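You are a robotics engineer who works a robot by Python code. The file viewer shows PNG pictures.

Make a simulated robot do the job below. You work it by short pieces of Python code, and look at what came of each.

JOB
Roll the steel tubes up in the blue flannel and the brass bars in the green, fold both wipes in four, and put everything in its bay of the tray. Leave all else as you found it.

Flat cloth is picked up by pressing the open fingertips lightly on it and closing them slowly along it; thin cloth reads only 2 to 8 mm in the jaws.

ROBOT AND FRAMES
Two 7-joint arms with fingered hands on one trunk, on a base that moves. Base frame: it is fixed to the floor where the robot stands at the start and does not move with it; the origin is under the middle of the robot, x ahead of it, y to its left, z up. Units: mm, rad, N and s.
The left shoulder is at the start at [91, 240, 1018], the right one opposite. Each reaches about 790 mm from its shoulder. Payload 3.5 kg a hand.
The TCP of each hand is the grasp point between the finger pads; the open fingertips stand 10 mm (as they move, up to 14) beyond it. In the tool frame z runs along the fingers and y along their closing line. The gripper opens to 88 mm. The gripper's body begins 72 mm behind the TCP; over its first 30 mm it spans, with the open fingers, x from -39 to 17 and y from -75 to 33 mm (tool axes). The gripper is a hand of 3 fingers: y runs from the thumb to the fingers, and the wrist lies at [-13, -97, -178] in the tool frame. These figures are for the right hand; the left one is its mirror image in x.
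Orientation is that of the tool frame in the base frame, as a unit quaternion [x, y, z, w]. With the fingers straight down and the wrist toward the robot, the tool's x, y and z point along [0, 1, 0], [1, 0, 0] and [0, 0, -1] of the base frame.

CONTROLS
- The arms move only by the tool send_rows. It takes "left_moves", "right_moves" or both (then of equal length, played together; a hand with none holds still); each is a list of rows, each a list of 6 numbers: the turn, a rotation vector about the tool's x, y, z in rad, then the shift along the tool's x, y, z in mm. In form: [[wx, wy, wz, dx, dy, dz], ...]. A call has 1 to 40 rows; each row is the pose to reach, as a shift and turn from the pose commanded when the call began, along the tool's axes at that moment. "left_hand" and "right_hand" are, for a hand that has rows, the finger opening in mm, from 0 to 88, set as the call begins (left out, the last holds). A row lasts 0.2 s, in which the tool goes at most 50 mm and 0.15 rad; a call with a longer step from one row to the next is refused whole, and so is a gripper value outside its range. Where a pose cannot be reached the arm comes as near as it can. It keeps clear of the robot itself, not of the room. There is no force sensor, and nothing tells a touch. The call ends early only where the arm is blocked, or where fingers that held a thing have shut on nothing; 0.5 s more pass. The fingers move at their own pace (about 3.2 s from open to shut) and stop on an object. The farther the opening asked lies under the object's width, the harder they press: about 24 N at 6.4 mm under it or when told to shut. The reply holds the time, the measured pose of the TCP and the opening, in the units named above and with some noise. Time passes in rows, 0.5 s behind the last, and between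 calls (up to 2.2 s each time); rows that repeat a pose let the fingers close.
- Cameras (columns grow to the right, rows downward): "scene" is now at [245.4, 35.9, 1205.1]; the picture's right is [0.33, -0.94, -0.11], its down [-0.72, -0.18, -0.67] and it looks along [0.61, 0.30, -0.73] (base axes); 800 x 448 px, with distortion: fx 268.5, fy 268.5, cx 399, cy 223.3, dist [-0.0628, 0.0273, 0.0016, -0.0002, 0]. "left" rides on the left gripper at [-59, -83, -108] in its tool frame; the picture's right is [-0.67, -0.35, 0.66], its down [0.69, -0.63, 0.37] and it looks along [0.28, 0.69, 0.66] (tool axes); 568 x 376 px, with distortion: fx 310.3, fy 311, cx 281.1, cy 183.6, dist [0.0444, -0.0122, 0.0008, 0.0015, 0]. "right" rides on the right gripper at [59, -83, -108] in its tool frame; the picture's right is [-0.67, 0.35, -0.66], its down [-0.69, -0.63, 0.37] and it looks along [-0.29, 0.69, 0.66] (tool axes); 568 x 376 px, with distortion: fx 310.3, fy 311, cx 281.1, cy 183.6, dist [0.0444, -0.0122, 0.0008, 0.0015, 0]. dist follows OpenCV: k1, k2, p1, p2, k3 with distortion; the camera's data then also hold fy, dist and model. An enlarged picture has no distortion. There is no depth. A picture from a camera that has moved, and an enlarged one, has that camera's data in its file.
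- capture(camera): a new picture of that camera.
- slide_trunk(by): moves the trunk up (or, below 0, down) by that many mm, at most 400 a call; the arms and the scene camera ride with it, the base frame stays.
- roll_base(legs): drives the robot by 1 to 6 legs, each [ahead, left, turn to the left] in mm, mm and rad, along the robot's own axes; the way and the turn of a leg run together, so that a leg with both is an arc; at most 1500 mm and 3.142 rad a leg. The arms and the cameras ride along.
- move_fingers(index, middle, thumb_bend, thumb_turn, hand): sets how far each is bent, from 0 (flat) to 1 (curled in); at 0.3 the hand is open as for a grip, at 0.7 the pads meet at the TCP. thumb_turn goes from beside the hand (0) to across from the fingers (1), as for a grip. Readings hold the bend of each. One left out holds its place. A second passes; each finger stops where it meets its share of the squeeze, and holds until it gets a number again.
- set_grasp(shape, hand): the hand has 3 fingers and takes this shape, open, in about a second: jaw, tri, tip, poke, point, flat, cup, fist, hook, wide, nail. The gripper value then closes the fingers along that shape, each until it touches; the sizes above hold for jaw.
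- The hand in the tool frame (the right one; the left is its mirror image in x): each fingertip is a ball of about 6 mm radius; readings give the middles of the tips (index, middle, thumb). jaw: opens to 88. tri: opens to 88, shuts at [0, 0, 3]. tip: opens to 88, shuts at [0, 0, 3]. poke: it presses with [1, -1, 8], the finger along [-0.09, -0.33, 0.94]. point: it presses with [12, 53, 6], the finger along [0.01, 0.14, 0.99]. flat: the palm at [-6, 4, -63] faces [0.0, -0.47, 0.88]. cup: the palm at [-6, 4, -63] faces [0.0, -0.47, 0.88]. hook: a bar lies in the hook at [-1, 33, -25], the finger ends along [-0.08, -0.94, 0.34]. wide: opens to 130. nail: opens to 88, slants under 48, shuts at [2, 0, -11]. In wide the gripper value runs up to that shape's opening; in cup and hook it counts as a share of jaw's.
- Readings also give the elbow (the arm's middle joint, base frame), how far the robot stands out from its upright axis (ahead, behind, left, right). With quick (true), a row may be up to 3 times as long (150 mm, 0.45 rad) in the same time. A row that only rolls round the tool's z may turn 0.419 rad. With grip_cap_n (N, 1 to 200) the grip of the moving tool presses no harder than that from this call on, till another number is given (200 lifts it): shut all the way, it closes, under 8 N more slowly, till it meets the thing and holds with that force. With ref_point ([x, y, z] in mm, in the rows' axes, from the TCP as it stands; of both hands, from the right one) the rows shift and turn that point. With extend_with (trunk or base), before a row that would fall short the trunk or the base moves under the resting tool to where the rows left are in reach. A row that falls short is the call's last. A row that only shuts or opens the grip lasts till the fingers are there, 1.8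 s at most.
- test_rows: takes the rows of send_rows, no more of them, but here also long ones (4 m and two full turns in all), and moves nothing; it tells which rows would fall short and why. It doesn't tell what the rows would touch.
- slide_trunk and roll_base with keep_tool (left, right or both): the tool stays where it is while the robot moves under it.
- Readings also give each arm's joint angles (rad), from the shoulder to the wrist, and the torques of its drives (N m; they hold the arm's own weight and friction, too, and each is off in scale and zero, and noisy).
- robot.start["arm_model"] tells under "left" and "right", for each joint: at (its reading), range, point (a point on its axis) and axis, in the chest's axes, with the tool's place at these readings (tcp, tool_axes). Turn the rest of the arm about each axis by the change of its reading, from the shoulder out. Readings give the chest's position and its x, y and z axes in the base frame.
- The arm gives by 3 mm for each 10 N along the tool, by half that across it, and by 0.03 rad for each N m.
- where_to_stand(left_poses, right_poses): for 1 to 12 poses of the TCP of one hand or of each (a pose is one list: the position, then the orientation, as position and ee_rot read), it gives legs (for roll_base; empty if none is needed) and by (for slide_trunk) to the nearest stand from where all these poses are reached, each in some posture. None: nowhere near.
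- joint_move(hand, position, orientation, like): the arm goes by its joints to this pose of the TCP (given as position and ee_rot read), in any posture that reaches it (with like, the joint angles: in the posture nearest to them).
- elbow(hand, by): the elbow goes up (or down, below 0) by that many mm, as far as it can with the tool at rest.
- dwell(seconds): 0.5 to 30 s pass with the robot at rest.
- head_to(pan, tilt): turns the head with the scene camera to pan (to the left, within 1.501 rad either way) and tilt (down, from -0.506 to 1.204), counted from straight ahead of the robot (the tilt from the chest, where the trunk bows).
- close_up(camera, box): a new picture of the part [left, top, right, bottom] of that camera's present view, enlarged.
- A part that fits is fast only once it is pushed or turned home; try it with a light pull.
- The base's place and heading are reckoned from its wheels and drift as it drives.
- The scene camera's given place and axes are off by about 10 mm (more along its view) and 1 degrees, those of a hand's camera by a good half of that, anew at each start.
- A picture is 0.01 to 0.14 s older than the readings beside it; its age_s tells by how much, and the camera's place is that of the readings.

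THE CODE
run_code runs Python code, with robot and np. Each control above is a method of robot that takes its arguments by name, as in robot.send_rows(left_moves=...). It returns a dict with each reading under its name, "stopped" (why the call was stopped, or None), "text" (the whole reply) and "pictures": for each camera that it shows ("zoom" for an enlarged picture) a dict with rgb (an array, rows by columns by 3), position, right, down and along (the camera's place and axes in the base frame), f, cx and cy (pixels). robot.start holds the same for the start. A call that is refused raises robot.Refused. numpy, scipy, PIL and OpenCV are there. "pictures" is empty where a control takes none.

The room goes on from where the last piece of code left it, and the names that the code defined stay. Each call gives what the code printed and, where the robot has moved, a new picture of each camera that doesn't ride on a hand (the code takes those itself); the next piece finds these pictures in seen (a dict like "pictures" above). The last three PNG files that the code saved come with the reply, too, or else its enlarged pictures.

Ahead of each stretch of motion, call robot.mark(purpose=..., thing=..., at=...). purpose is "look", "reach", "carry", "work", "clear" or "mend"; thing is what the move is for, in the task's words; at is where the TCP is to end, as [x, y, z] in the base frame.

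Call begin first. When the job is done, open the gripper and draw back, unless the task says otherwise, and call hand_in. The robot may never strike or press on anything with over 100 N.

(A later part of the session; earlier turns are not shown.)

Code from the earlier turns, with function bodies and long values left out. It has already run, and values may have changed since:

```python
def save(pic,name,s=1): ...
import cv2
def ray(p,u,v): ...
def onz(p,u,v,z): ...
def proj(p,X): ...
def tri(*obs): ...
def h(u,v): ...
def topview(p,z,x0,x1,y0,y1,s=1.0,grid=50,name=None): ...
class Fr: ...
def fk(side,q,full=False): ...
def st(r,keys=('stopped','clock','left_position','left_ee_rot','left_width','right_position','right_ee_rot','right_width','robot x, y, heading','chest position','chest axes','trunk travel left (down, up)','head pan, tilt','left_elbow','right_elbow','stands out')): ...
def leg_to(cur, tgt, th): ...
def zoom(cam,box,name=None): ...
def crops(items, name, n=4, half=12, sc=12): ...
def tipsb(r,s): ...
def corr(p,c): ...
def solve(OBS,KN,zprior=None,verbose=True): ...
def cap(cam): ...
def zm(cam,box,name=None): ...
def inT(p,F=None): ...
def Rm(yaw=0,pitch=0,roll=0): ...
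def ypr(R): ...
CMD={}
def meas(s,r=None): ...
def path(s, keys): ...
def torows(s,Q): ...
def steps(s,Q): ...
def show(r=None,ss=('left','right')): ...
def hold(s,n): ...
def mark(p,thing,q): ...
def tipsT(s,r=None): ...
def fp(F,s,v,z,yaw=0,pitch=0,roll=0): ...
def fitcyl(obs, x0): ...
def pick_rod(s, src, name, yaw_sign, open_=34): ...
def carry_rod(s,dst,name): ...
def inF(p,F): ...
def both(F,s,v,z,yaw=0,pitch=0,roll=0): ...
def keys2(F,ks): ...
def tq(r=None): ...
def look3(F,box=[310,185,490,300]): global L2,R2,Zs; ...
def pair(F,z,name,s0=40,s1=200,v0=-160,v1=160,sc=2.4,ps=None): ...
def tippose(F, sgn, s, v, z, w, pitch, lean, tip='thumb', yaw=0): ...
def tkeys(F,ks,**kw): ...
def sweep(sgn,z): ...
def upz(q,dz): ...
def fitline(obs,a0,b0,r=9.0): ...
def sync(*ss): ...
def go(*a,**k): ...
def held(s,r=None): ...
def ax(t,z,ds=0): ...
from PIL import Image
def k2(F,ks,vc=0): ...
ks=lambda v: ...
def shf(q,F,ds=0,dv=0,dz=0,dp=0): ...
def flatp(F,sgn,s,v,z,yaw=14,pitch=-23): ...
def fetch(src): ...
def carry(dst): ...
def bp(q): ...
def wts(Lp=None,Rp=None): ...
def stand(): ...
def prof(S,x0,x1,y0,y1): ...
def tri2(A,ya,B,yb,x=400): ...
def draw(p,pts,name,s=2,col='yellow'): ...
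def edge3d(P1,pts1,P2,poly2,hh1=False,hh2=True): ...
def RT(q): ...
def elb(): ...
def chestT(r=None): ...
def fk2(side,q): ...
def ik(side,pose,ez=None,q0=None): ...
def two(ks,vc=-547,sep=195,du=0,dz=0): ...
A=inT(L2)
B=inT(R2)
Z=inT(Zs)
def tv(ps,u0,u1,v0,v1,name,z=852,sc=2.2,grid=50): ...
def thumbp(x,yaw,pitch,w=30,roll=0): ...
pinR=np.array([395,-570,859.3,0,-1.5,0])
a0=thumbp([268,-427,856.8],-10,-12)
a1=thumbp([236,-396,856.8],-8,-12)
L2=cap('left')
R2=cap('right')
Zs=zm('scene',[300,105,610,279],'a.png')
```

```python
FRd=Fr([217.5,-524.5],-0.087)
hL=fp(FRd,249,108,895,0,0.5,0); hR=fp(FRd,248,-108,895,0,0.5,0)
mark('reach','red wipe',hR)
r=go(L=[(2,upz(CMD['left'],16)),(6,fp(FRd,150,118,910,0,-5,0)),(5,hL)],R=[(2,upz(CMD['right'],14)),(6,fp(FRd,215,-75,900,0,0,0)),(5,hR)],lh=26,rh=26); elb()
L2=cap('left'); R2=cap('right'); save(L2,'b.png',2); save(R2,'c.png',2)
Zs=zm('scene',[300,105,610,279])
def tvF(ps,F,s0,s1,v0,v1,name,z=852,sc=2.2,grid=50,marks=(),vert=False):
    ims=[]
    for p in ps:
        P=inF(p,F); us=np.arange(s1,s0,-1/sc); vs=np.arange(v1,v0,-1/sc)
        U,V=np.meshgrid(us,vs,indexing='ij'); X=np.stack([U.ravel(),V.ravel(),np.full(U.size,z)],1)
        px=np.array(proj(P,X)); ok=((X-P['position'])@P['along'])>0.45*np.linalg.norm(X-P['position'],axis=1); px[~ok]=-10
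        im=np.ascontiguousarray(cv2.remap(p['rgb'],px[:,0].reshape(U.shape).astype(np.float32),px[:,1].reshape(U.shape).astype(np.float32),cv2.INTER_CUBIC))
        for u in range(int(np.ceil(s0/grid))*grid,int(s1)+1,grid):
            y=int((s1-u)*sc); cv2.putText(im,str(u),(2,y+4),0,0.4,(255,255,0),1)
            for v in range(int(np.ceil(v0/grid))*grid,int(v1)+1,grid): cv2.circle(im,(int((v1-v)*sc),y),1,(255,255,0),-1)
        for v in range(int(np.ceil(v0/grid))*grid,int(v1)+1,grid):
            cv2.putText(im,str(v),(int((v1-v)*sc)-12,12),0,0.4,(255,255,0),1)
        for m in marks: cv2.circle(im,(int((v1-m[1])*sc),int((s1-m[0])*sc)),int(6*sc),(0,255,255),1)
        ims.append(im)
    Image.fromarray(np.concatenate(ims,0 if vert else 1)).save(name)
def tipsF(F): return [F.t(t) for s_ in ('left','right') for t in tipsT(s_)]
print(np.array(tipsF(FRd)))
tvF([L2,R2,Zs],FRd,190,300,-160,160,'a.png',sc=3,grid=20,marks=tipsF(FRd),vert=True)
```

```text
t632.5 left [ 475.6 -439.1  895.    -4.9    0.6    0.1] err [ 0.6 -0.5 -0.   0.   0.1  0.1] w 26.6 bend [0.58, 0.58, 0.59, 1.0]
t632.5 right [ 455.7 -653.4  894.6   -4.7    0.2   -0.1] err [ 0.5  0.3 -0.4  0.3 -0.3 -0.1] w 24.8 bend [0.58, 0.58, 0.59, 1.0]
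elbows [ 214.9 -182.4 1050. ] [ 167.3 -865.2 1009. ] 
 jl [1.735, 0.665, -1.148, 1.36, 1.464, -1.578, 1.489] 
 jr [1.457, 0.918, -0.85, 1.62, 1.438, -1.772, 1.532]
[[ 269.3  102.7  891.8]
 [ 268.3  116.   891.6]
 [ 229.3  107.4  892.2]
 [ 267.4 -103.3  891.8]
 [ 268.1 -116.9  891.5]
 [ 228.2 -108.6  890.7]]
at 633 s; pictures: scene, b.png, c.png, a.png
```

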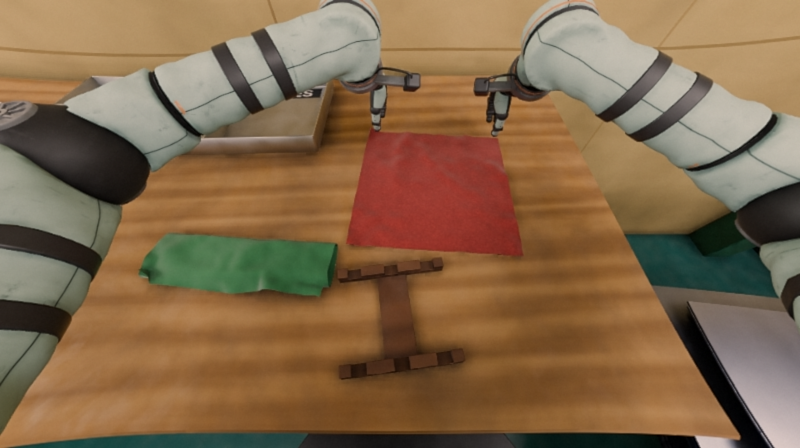

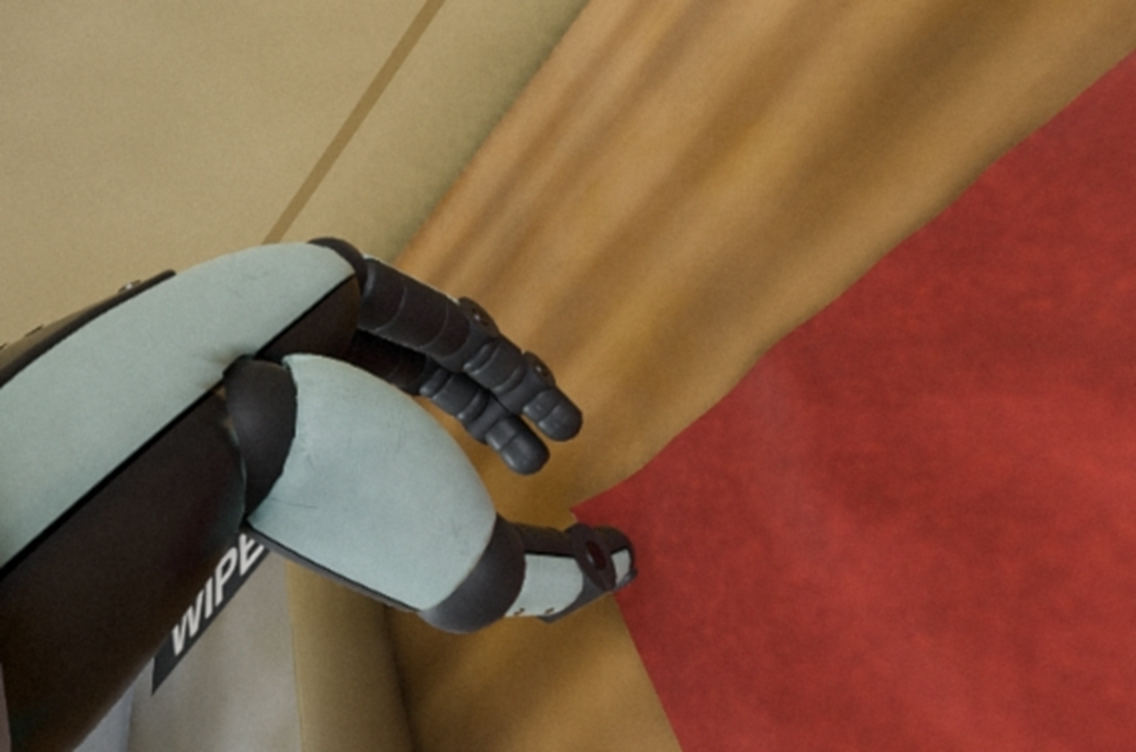

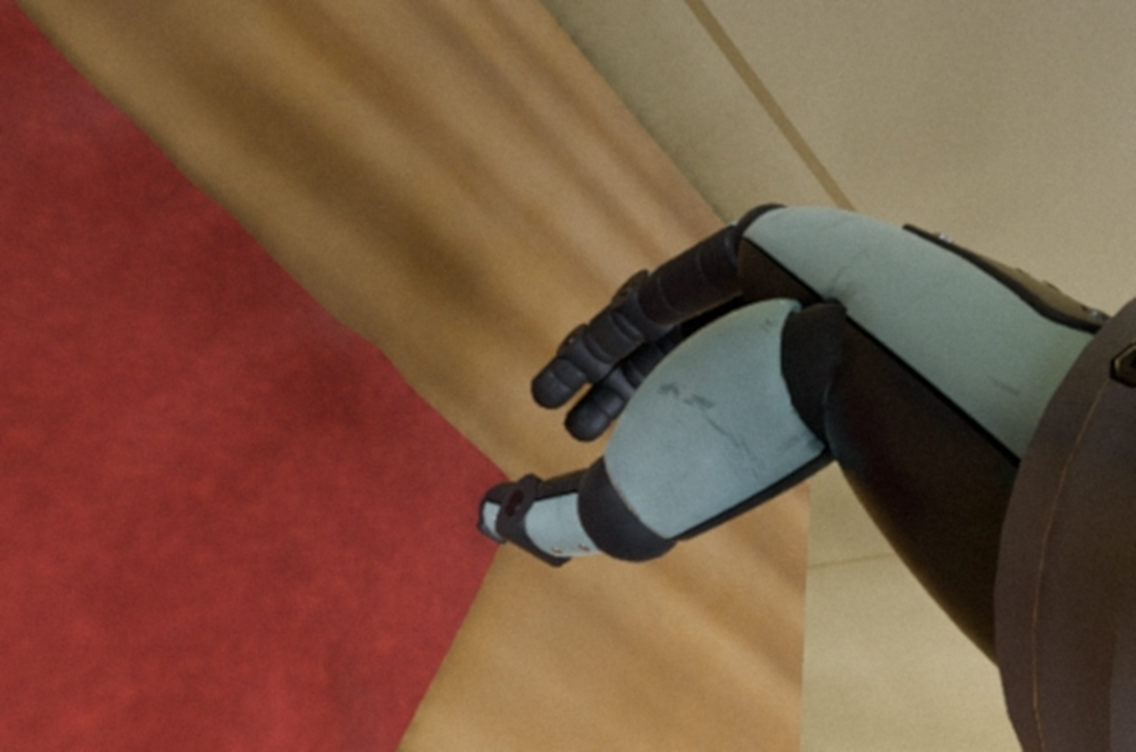

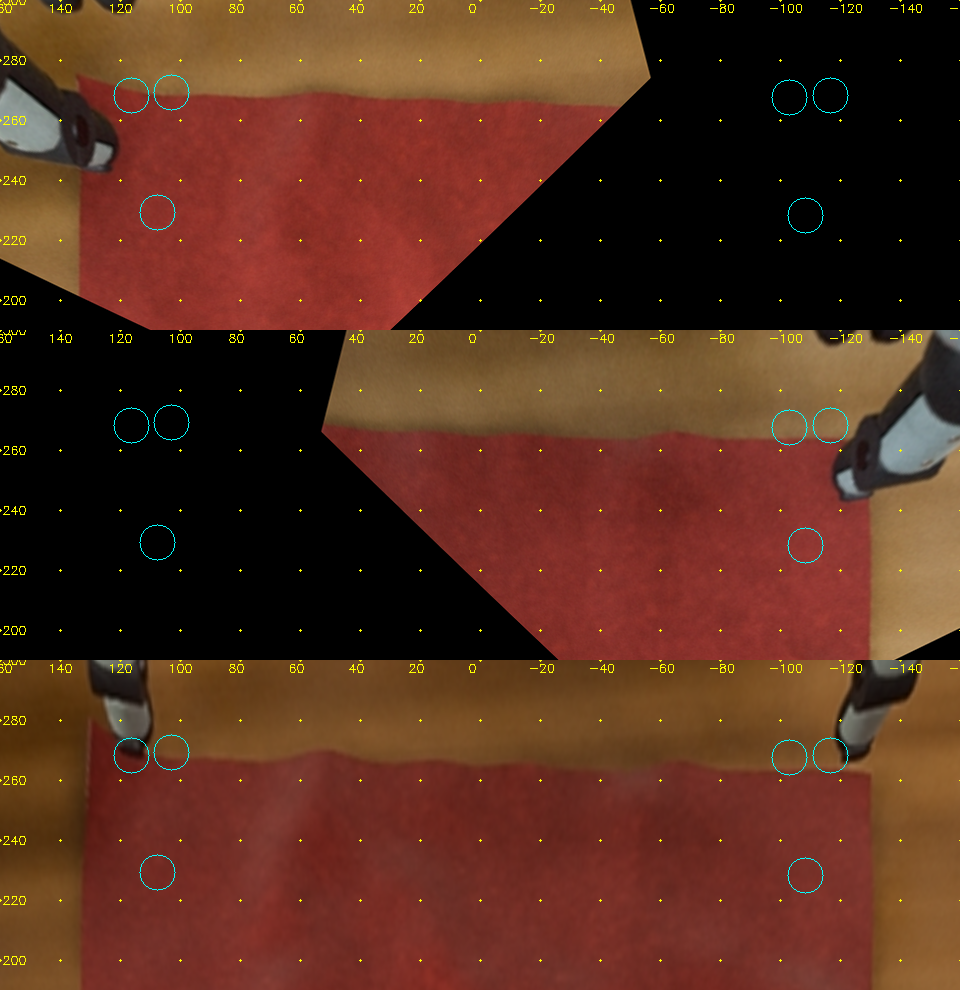

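```python
show()
gL=fp(FRd,252.5,110,858.6,0,0,0); gR=fp(FRd,247.5,-108,858.8,0,0,0)
mark('reach','red wipe',gR)
r=go(L=[(3,upz(gL,10)),(3,gL)],R=[(3,upz(gR,10)),(3,gR)]); print(np.array(tipsF(FRd)))
mark('work','red wipe',shf(gR,FRd,ds=-8))
cL=shf(gL,FRd,ds=-8); cR=shf(gR,FRd,ds=-8)
r=go(L=[(5,cL),(3,cL)],R=[(5,cR),(3,cR)],lh=0,rh=0,grip_cap_n=20); print(held('left'),held('right'))
L2=cap('left'); R2=cap('right'); save(L2,'b.png',2); save(R2,'c.png',2)
Zs=zm('scene',[330,100,560,229],'a.png')
```

```text
t632.5 left [ 475.6 -439.1  895.    -4.9    0.6    0.1] err [ 0.6 -0.5 -0.   0.   0.1  0.1] w 26.6 bend [0.58, 0.58, 0.59, 1.0]
t632.5 right [ 455.7 -653.4  894.6   -4.7    0.2   -0.1] err [ 0.5  0.3 -0.4  0.3 -0.3 -0.1] w 24.8 bend [0.58, 0.58, 0.59, 1.0]
t634.0 left [ 477.9 -436.9  860.6   -5.     0.1    0.2] err [-0.7 -0.1  2.  -0.1  0.1  0.2] w 26.6 bend [0.58, 0.58, 0.58, 1.0]
t634.0 right [ 454.6 -653.2  860.8   -4.7    0.1   -0.1] err [-0.1  0.4  2.   0.3  0.1 -0.1] w 24.8 bend [0.58, 0.58, 0.59, 1.0]
[[ 271.5  105.1  857.5]
 [ 270.6  118.4  857.4]
 [ 234.1  110.6  858.8]
 [ 266.2 -103.2  858.1]
 [ 267.  -116.8  857.7]
 [ 227.9 -107.5  858.5]]
t637.4 left [ 471.3 -436.6  861.7   -4.9   -0.     0.2] err [ 0.7 -0.4  3.1  0.  -0.   0.2] w 0.0 bend [0.7, 0.71, 0.7, 1.0]
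t637.4 right [ 447.2 -652.3  861.9   -4.8    0.    -0.2] err [ 0.5  0.6  3.1  0.2  0.  -0.2] w 0.0 bend [0.69, 0.69, 0.7, 1.0]
9.9 10.7
at 637 s; pictures: scene, b.png, c.png, a.png
```

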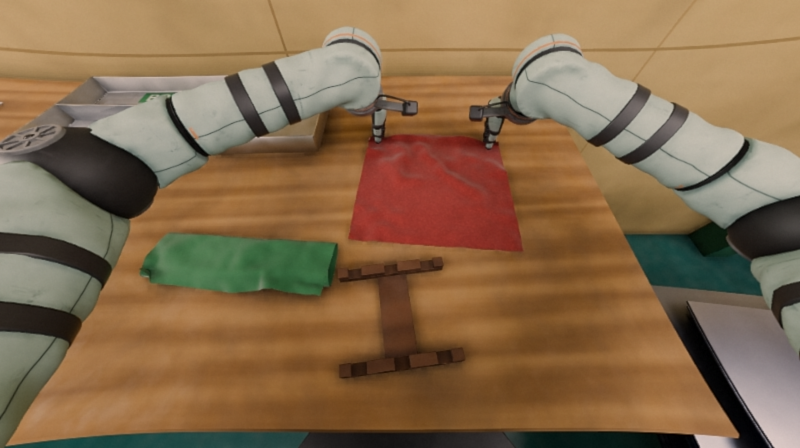

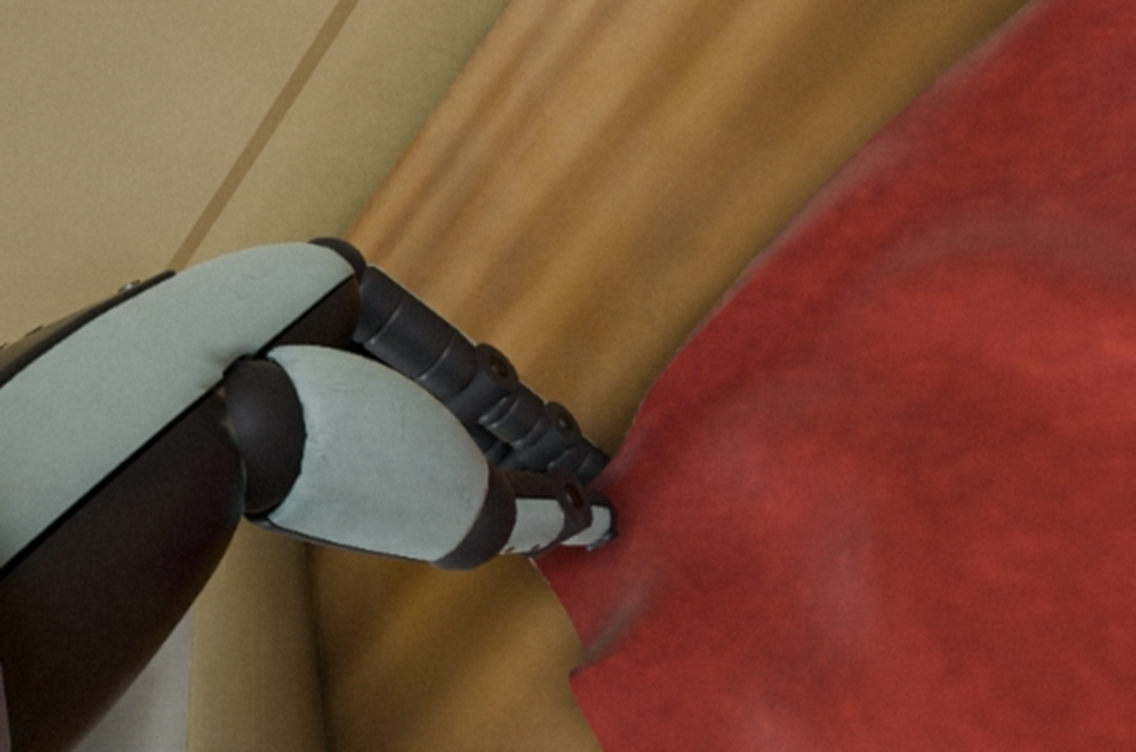

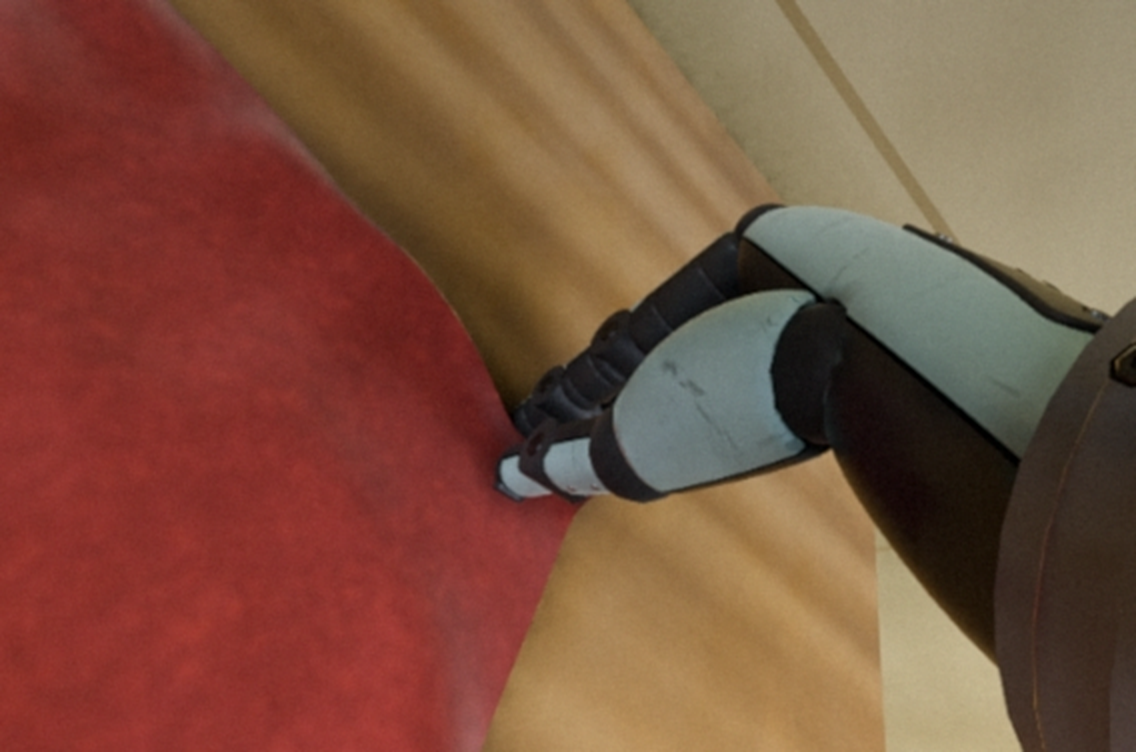

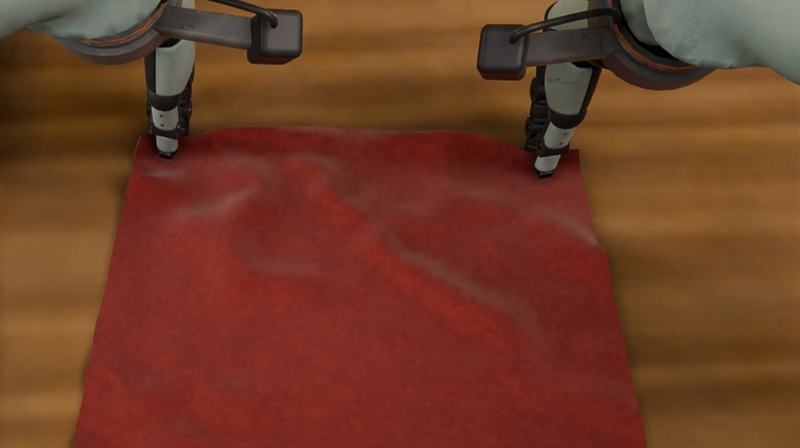

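```python
def fold(F,ks,vL,vR,dsL=0,dsR=0):
    return [(n,fp(F,s+dsL,vL,z,0,p,0)) for n,s,z,p in ks],[(n,fp(F,s+dsR,vR,z,0,p,0)) for n,s,z,p in ks]
Lk,Rk=fold(FRd,[(2,242,866,0),(4,262,885,0),(4,222,930,0),(4,158,960,0),(4,98,930,0),(4,62,888,0)],110,-108,dsL=2,dsR=-2)
mark('work','red wipe',Rk[-1][1])
r=go(L=Lk,R=Rk); elb(); print(held('left'),held('right'))
L2=cap('left'); R2=cap('right'); save(L2,'b.png',2); save(R2,'c.png',2)
Zs=zm('scene',[300,115,600,283],'a.png')
```

```text
t642.3 left [ 290.9 -420.3  887.5   -4.9    0.1    0.2] err [ 0.1  0.1 -0.5  0.   0.1  0.2] w 0.0 bend [0.7, 0.71, 0.7, 1.0]
t642.3 right [ 268.1 -637.2  888.1   -4.8    0.1   -0.1] err [ 0.2  0.1  0.1  0.2  0.1 -0.1] w 0.0 bend [0.69, 0.69, 0.7, 1.0]
elbows [ 190.3 -112.4 1078. ] [ 123.1 -923.4 1043. ] 
 jl [1.758, 0.932, -1.265, 2.204, 1.6, -1.874, 2.199] 
 jr [1.45, 1.19, -0.969, 2.403, 1.67, -2.042, 2.229]
9.9 10.7
at 645 s; pictures: scene, b.png, c.png, a.png
```

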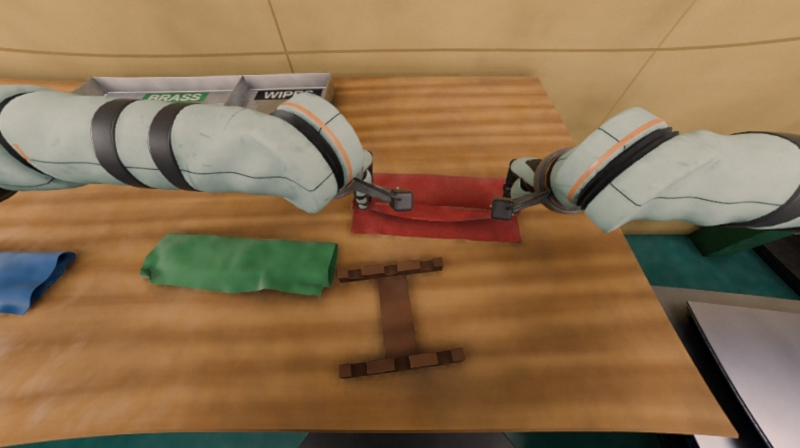

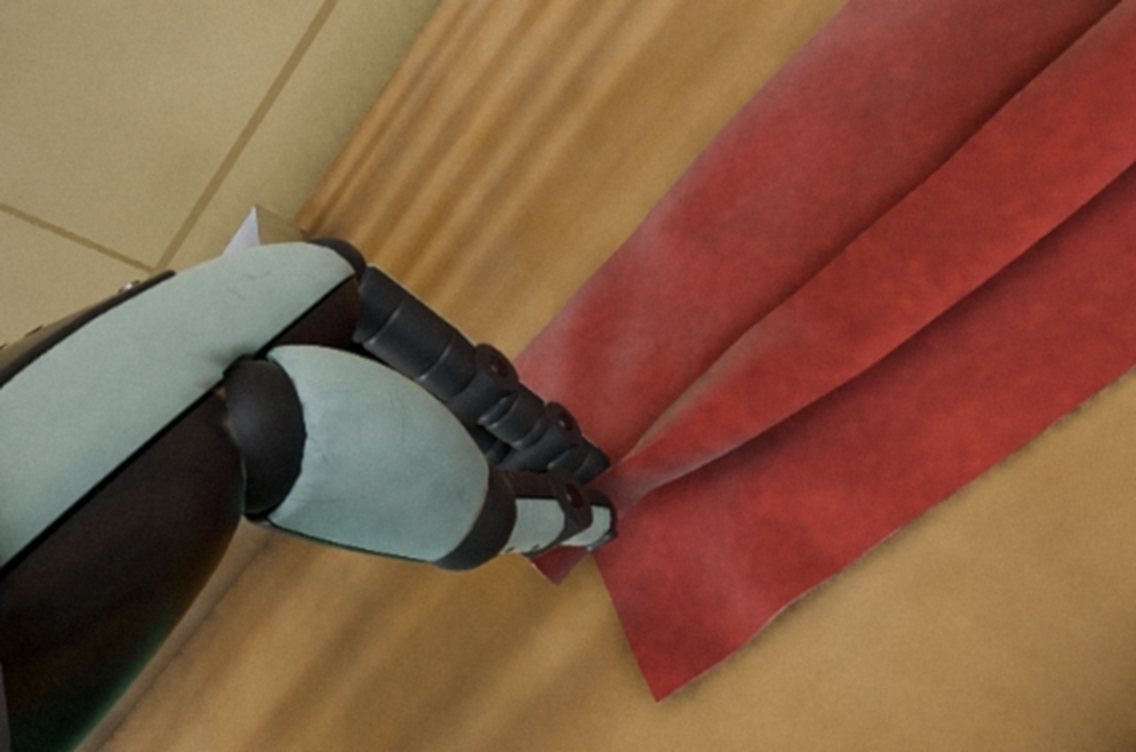

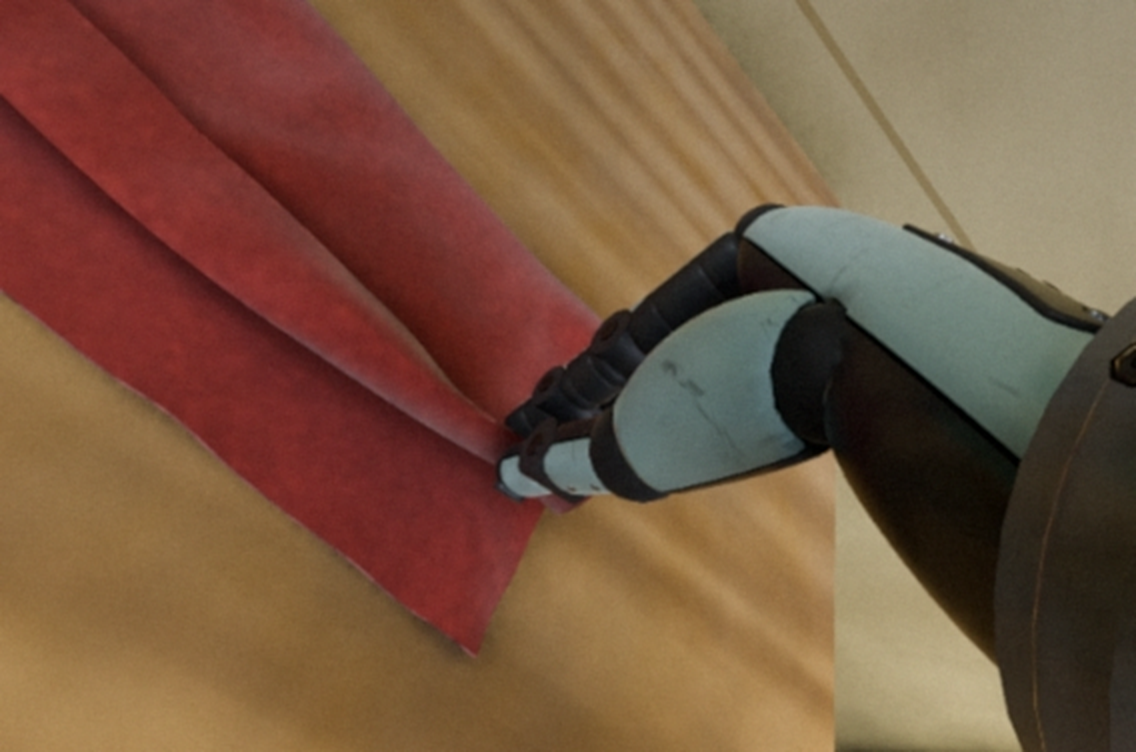

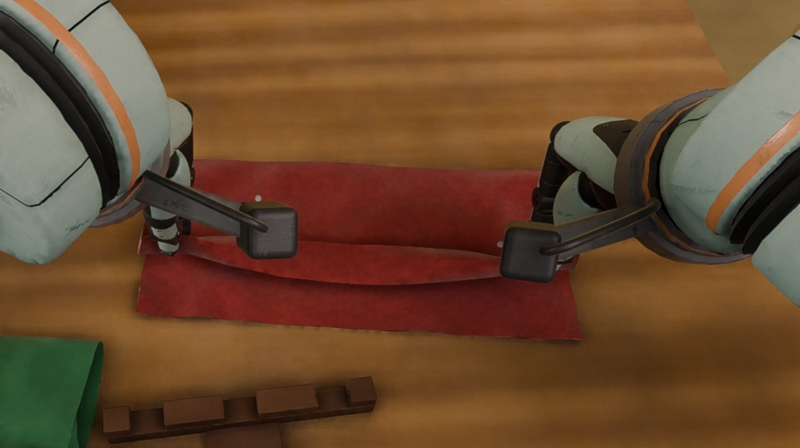

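```python
A=inF(L2,FRd); B=inF(R2,FRd); Z=inF(Zs,FRd)
print('NL',onz(A,*h(658,702),852),onz(Z,137,315,852),'NR',onz(B,*h(476,657),852),onz(Z,581,339,852))
print('crease',onz(Z,200,160,860),onz(Z,370,164,860),onz(Z,535,171,860),onz(A,*h(520,355),860),onz(B,*h(595,315),860))
print('held corners',tri((A,*h(557,585)),(Z,139,253)))
print('flap',tri((A,*h(1000,275)),(Z,290,278)))
```

```text
NL [ 25.5 132.4 852. ] [ 23.5 129.5 852. ] NR [  23.4 -135.3  852. ] [  23.2 -134.6  852. ]
crease [144.6 104.4 860. ] [147.6 -12.2 860. ] [ 147.6 -123.3  860. ] [143.5 121.  860. ] [ 147.  -114.6  860. ]
held corners (array([ 49.8, 128.1, 880.4]), [0.3, 0.3])
flap (array([  5.8,  35.6, 935.4]), [5.1, 5.1])
at 645 s; pictures: none, as the robot has not moved
```

```python
Lk=[(5,fp(FRd,39,108.5,871,0,-1,0))]; Rk=[(5,fp(FRd,39,-110,871,0,1,0))]
print([float(x) for x in ik('right',Rk[0][1],1030)[0]],[float(x) for x in ik('right',fp(FRd,24,-111,872,0,6,0),1030)[0]])
mark('work','red wipe',Rk[0][1])
r=go(L=Lk,R=Rk)
Lk=[(3,fp(FRd,35,109,870,0,0,0)),(4,fp(FRd,20,110,871,0,2,0)),(4,fp(FRd,22,112,915,0,2,0))]
Rk=[(3,fp(FRd,35,-110,870,0,3,0)),(4,fp(FRd,21,-111,871,0,7,0)),(4,fp(FRd,24,-113,915,0,6,0))]
mark('clear','red wipe',Rk[-1][1])
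r=go(L=Lk,R=Rk,lh=28,rh=28); elb()
L2=cap('left'); R2=cap('right'); save(L2,'b.png',2); save(R2,'c.png',2)
Zs=zm('scene',[300,115,600,283],'a.png')
```

```text
[1.4, 1.19, -0.98, 2.46, 1.64, -2.06, 2.29] [1.39, 1.18, -0.94, 2.46, 1.77, -2.09, 2.3]
t647.0 left [ 266.1 -419.3  870.5   -5.    -0.8    0.2] err [ 0.3  0.5 -0.5  0.   0.2  0.2] w 0.0 bend [0.7, 0.71, 0.7, 1.0]
t647.0 right [ 247.  -637.4  871.1   -4.8    1.1   -0.1] err [ 0.2  0.1  0.1  0.2  0.1 -0.1] w 0.0 bend [0.69, 0.69, 0.7, 1.0]
t649.7 left [ 249.3 -414.5  914.5   -5.     2.    -0. ] err [ 0.1  0.4 -0.5 -0.   0.  -0. ] w 28.5 bend [0.58, 0.57, 0.57, 1.0]
t649.7 right [ 231.5 -638.8  915.2   -5.1    6.1   -0. ] err [-0.1  0.4  0.2 -0.1  0.1 -0. ] w 26.6 bend [0.57, 0.57, 0.58, 1.0]
elbows [ 182.4 -107.7 1112. ] [ 117.5 -927.9 1076. ] 
 jl [1.874, 0.984, -1.265, 2.327, 1.778, -1.922, 2.318] 
 jr [1.576, 1.258, -0.955, 2.454, 1.946, -2.068, 2.297]
at 650 s; pictures: scene, b.png, c.png, a.png
```

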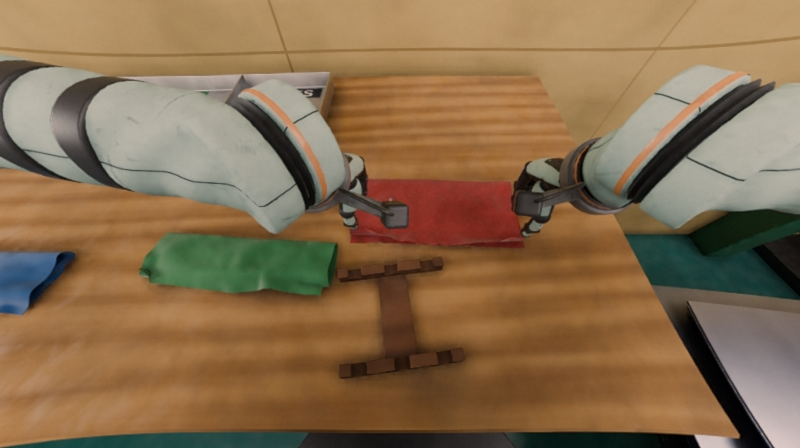

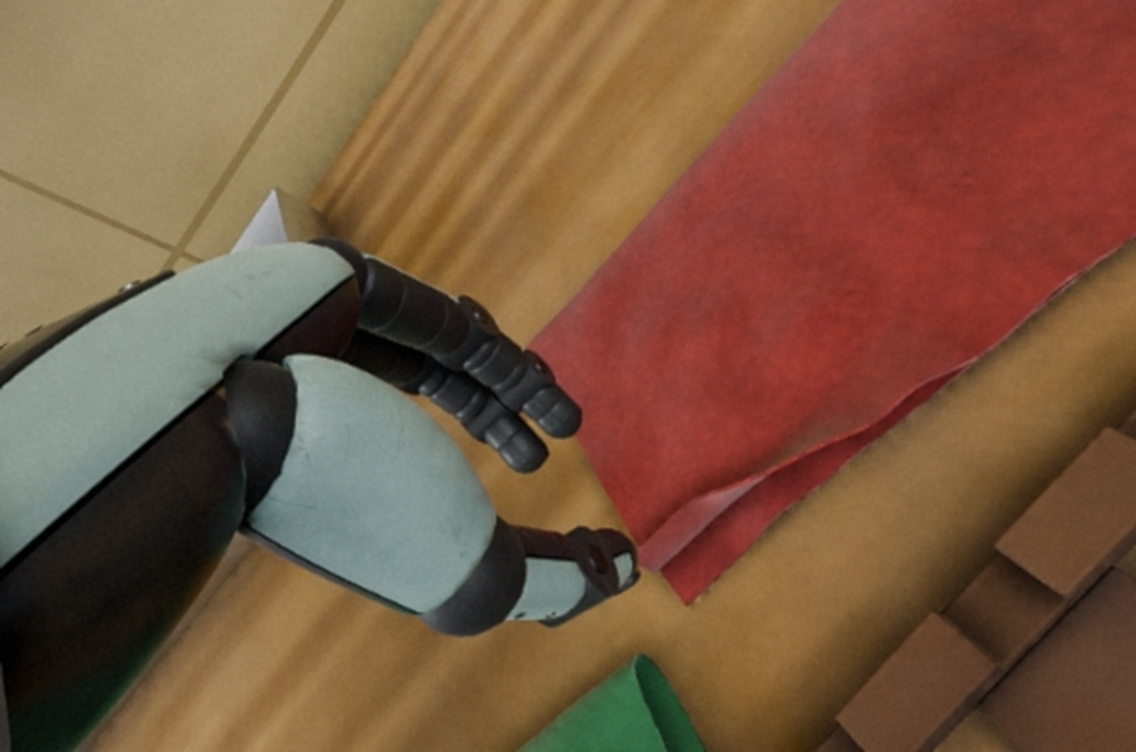

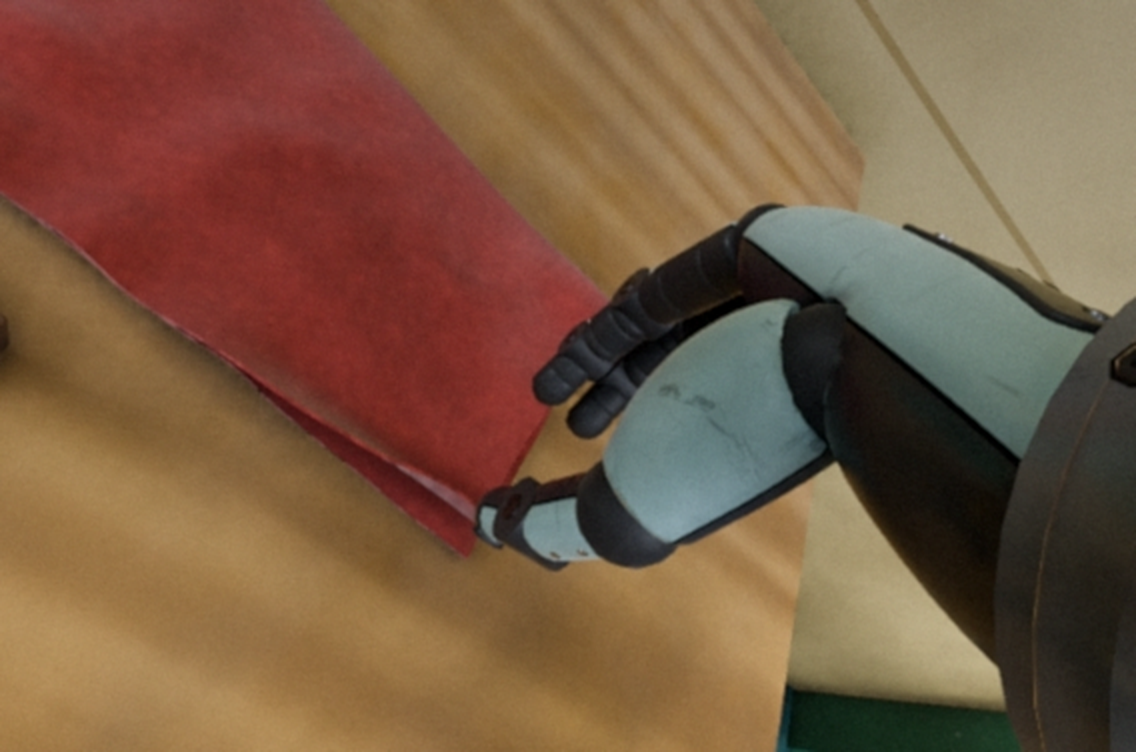

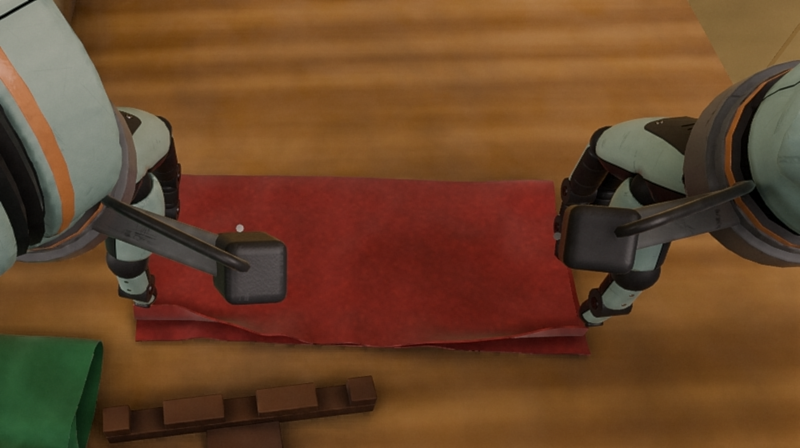

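```python
za=zm('left',[290,190,460,303]); save(za,'b.png',2)
zb=zm('right',[115,180,275,286]); save(zb,'c.png',2)
tvF([Zs],FRd,-10,170,-160,160,'a.png',sc=3.4,grid=20,z=854)
```

```text
at 650 s; pictures: b.png, c.png, a.png
```

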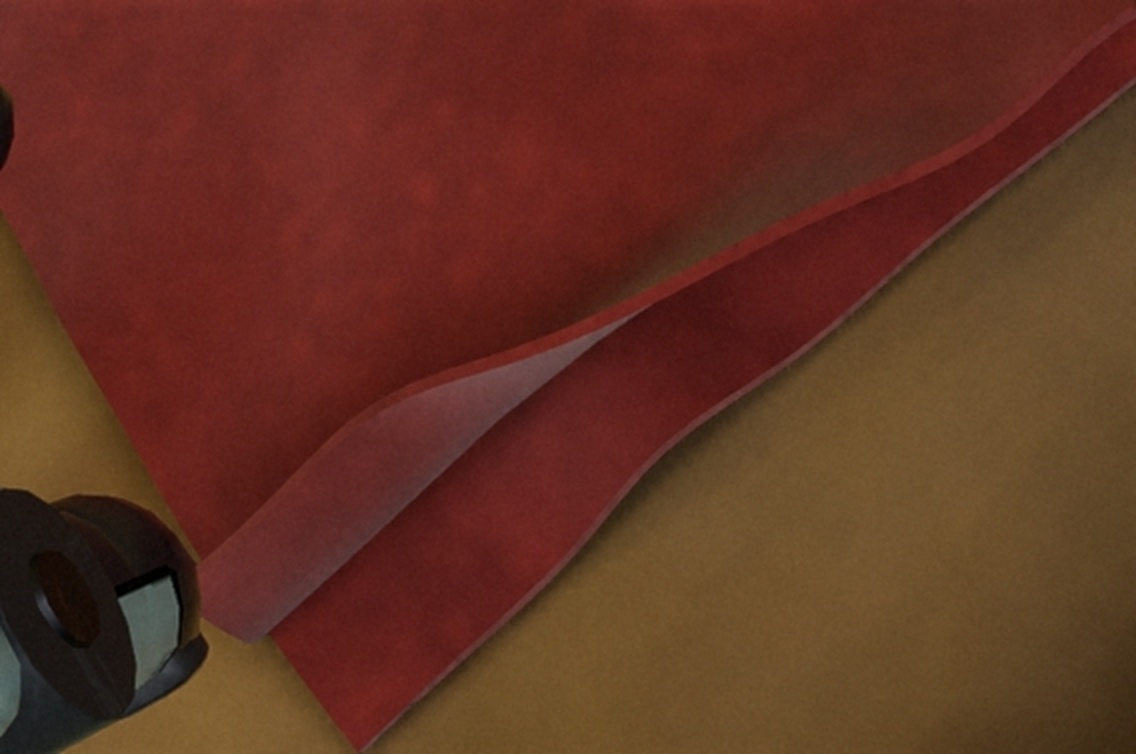

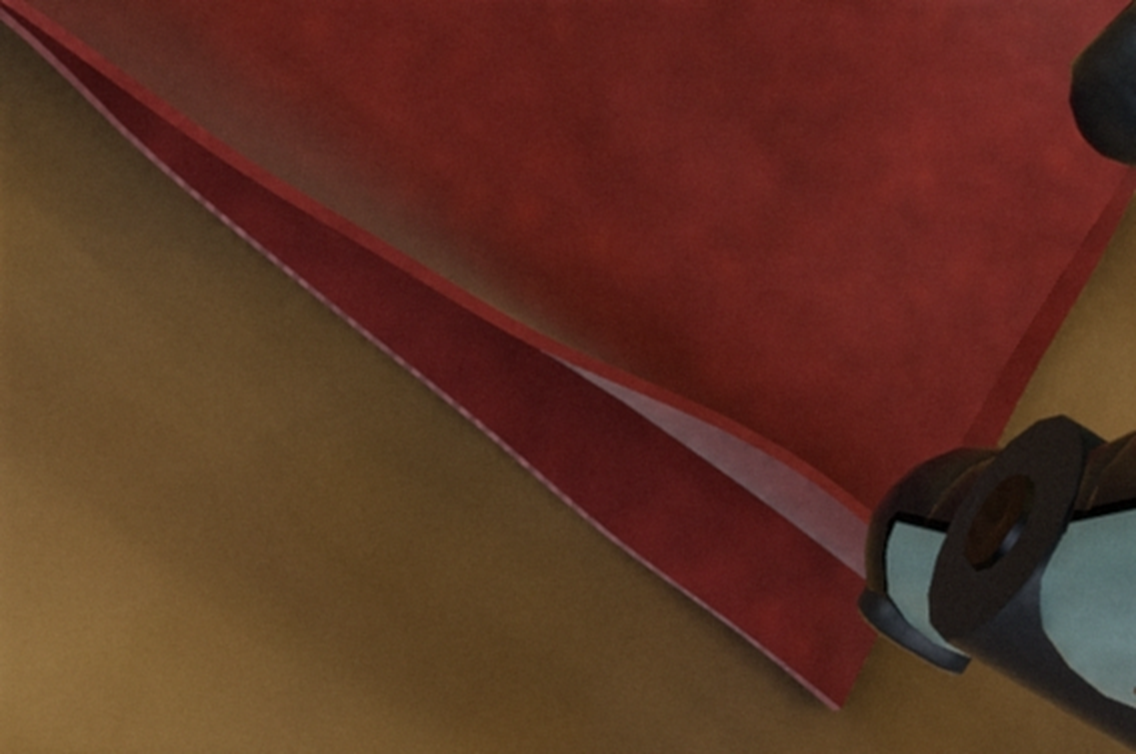

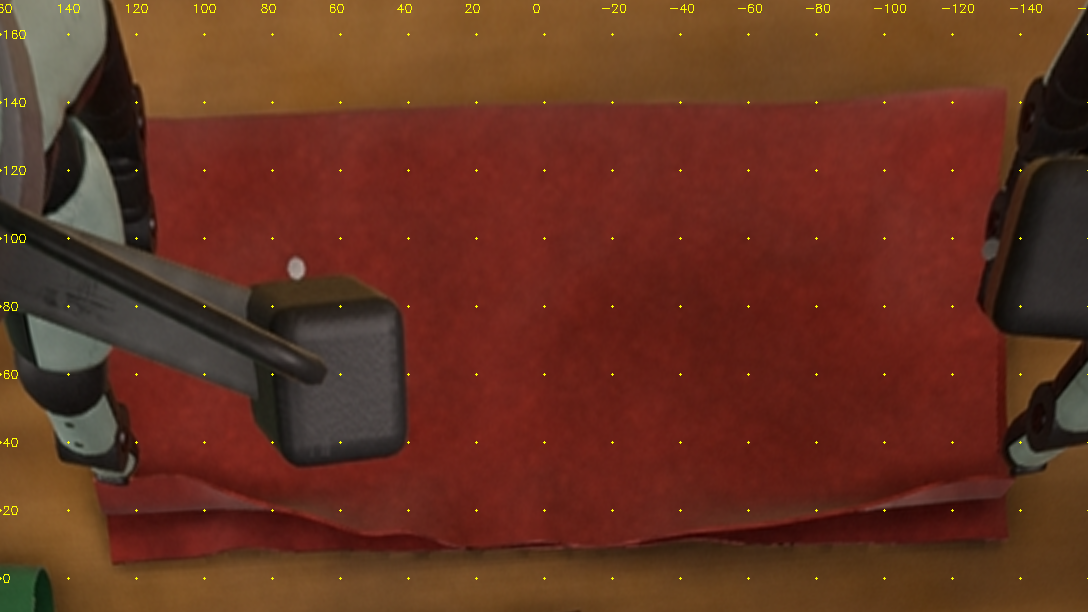

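```python
Lk=[(6,fp(FRd,46,110,880,0,12,0)),(2,fp(FRd,42,110,868,0,12,0)),(5,fp(FRd,14,110,866.5,0,12,0)),(2,fp(FRd,9,110,862.8,0,12,0)),(1,fp(FRd,9,110,862.8,0,12,0)),(4,fp(FRd,16,112,910,0,10,0))]
Rk=[(6,fp(FRd,47,-116,880,0,12,0)),(2,fp(FRd,43,-116,868,0,12,0)),(5,fp(FRd,16,-116,866.5,0,12,0)),(2,fp(FRd,11,-116,862.8,0,12,0)),(1,fp(FRd,11,-116,862.8,0,12,0)),(4,fp(FRd,20,-116,910,0,11,0))]
print([float(x) for x in ik('right',Rk[3][1],1030)[0]])
mark('work','red wipe',Rk[3][1])
r=go(L=Lk,R=Rk,lh=0,rh=0,grip_cap_n=10); elb()
L2=cap('left'); R2=cap('right'); save(L2,'b.png',2); save(R2,'c.png',2)
Zs=zm('scene',[300,115,600,283]); tvF([Zs],FRd,-30,170,-160,160,'a.png',sc=3.4,grid=20,z=854)
```

```text
[1.38, 1.2, -0.94, 2.44, 1.85, -2.06, 2.26]
t654.2 left [ 243.4 -414.2  909.8   -4.9   10.4    0.1] err [ 0.2  0.1 -0.2  0.1  0.4  0.1] w 0.0 bend [0.7, 0.71, 0.7, 1.0]
t654.2 right [ 227.2 -641.8  909.8   -5.    11.2    0.1] err [-0.2  0.  -0.2  0.   0.2  0.1] w 0.0 bend [0.7, 0.71, 0.7, 1.0]
elbows [ 183. -109. 1111.] [ 114.3 -931.1 1075. ] 
 jl [1.869, 0.979, -1.255, 2.246, 1.908, -1.881, 2.22] 
 jr [1.559, 1.265, -0.948, 2.412, 2.005, -2.039, 2.234]
at 655 s; pictures: scene, b.png, c.png, a.png
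```

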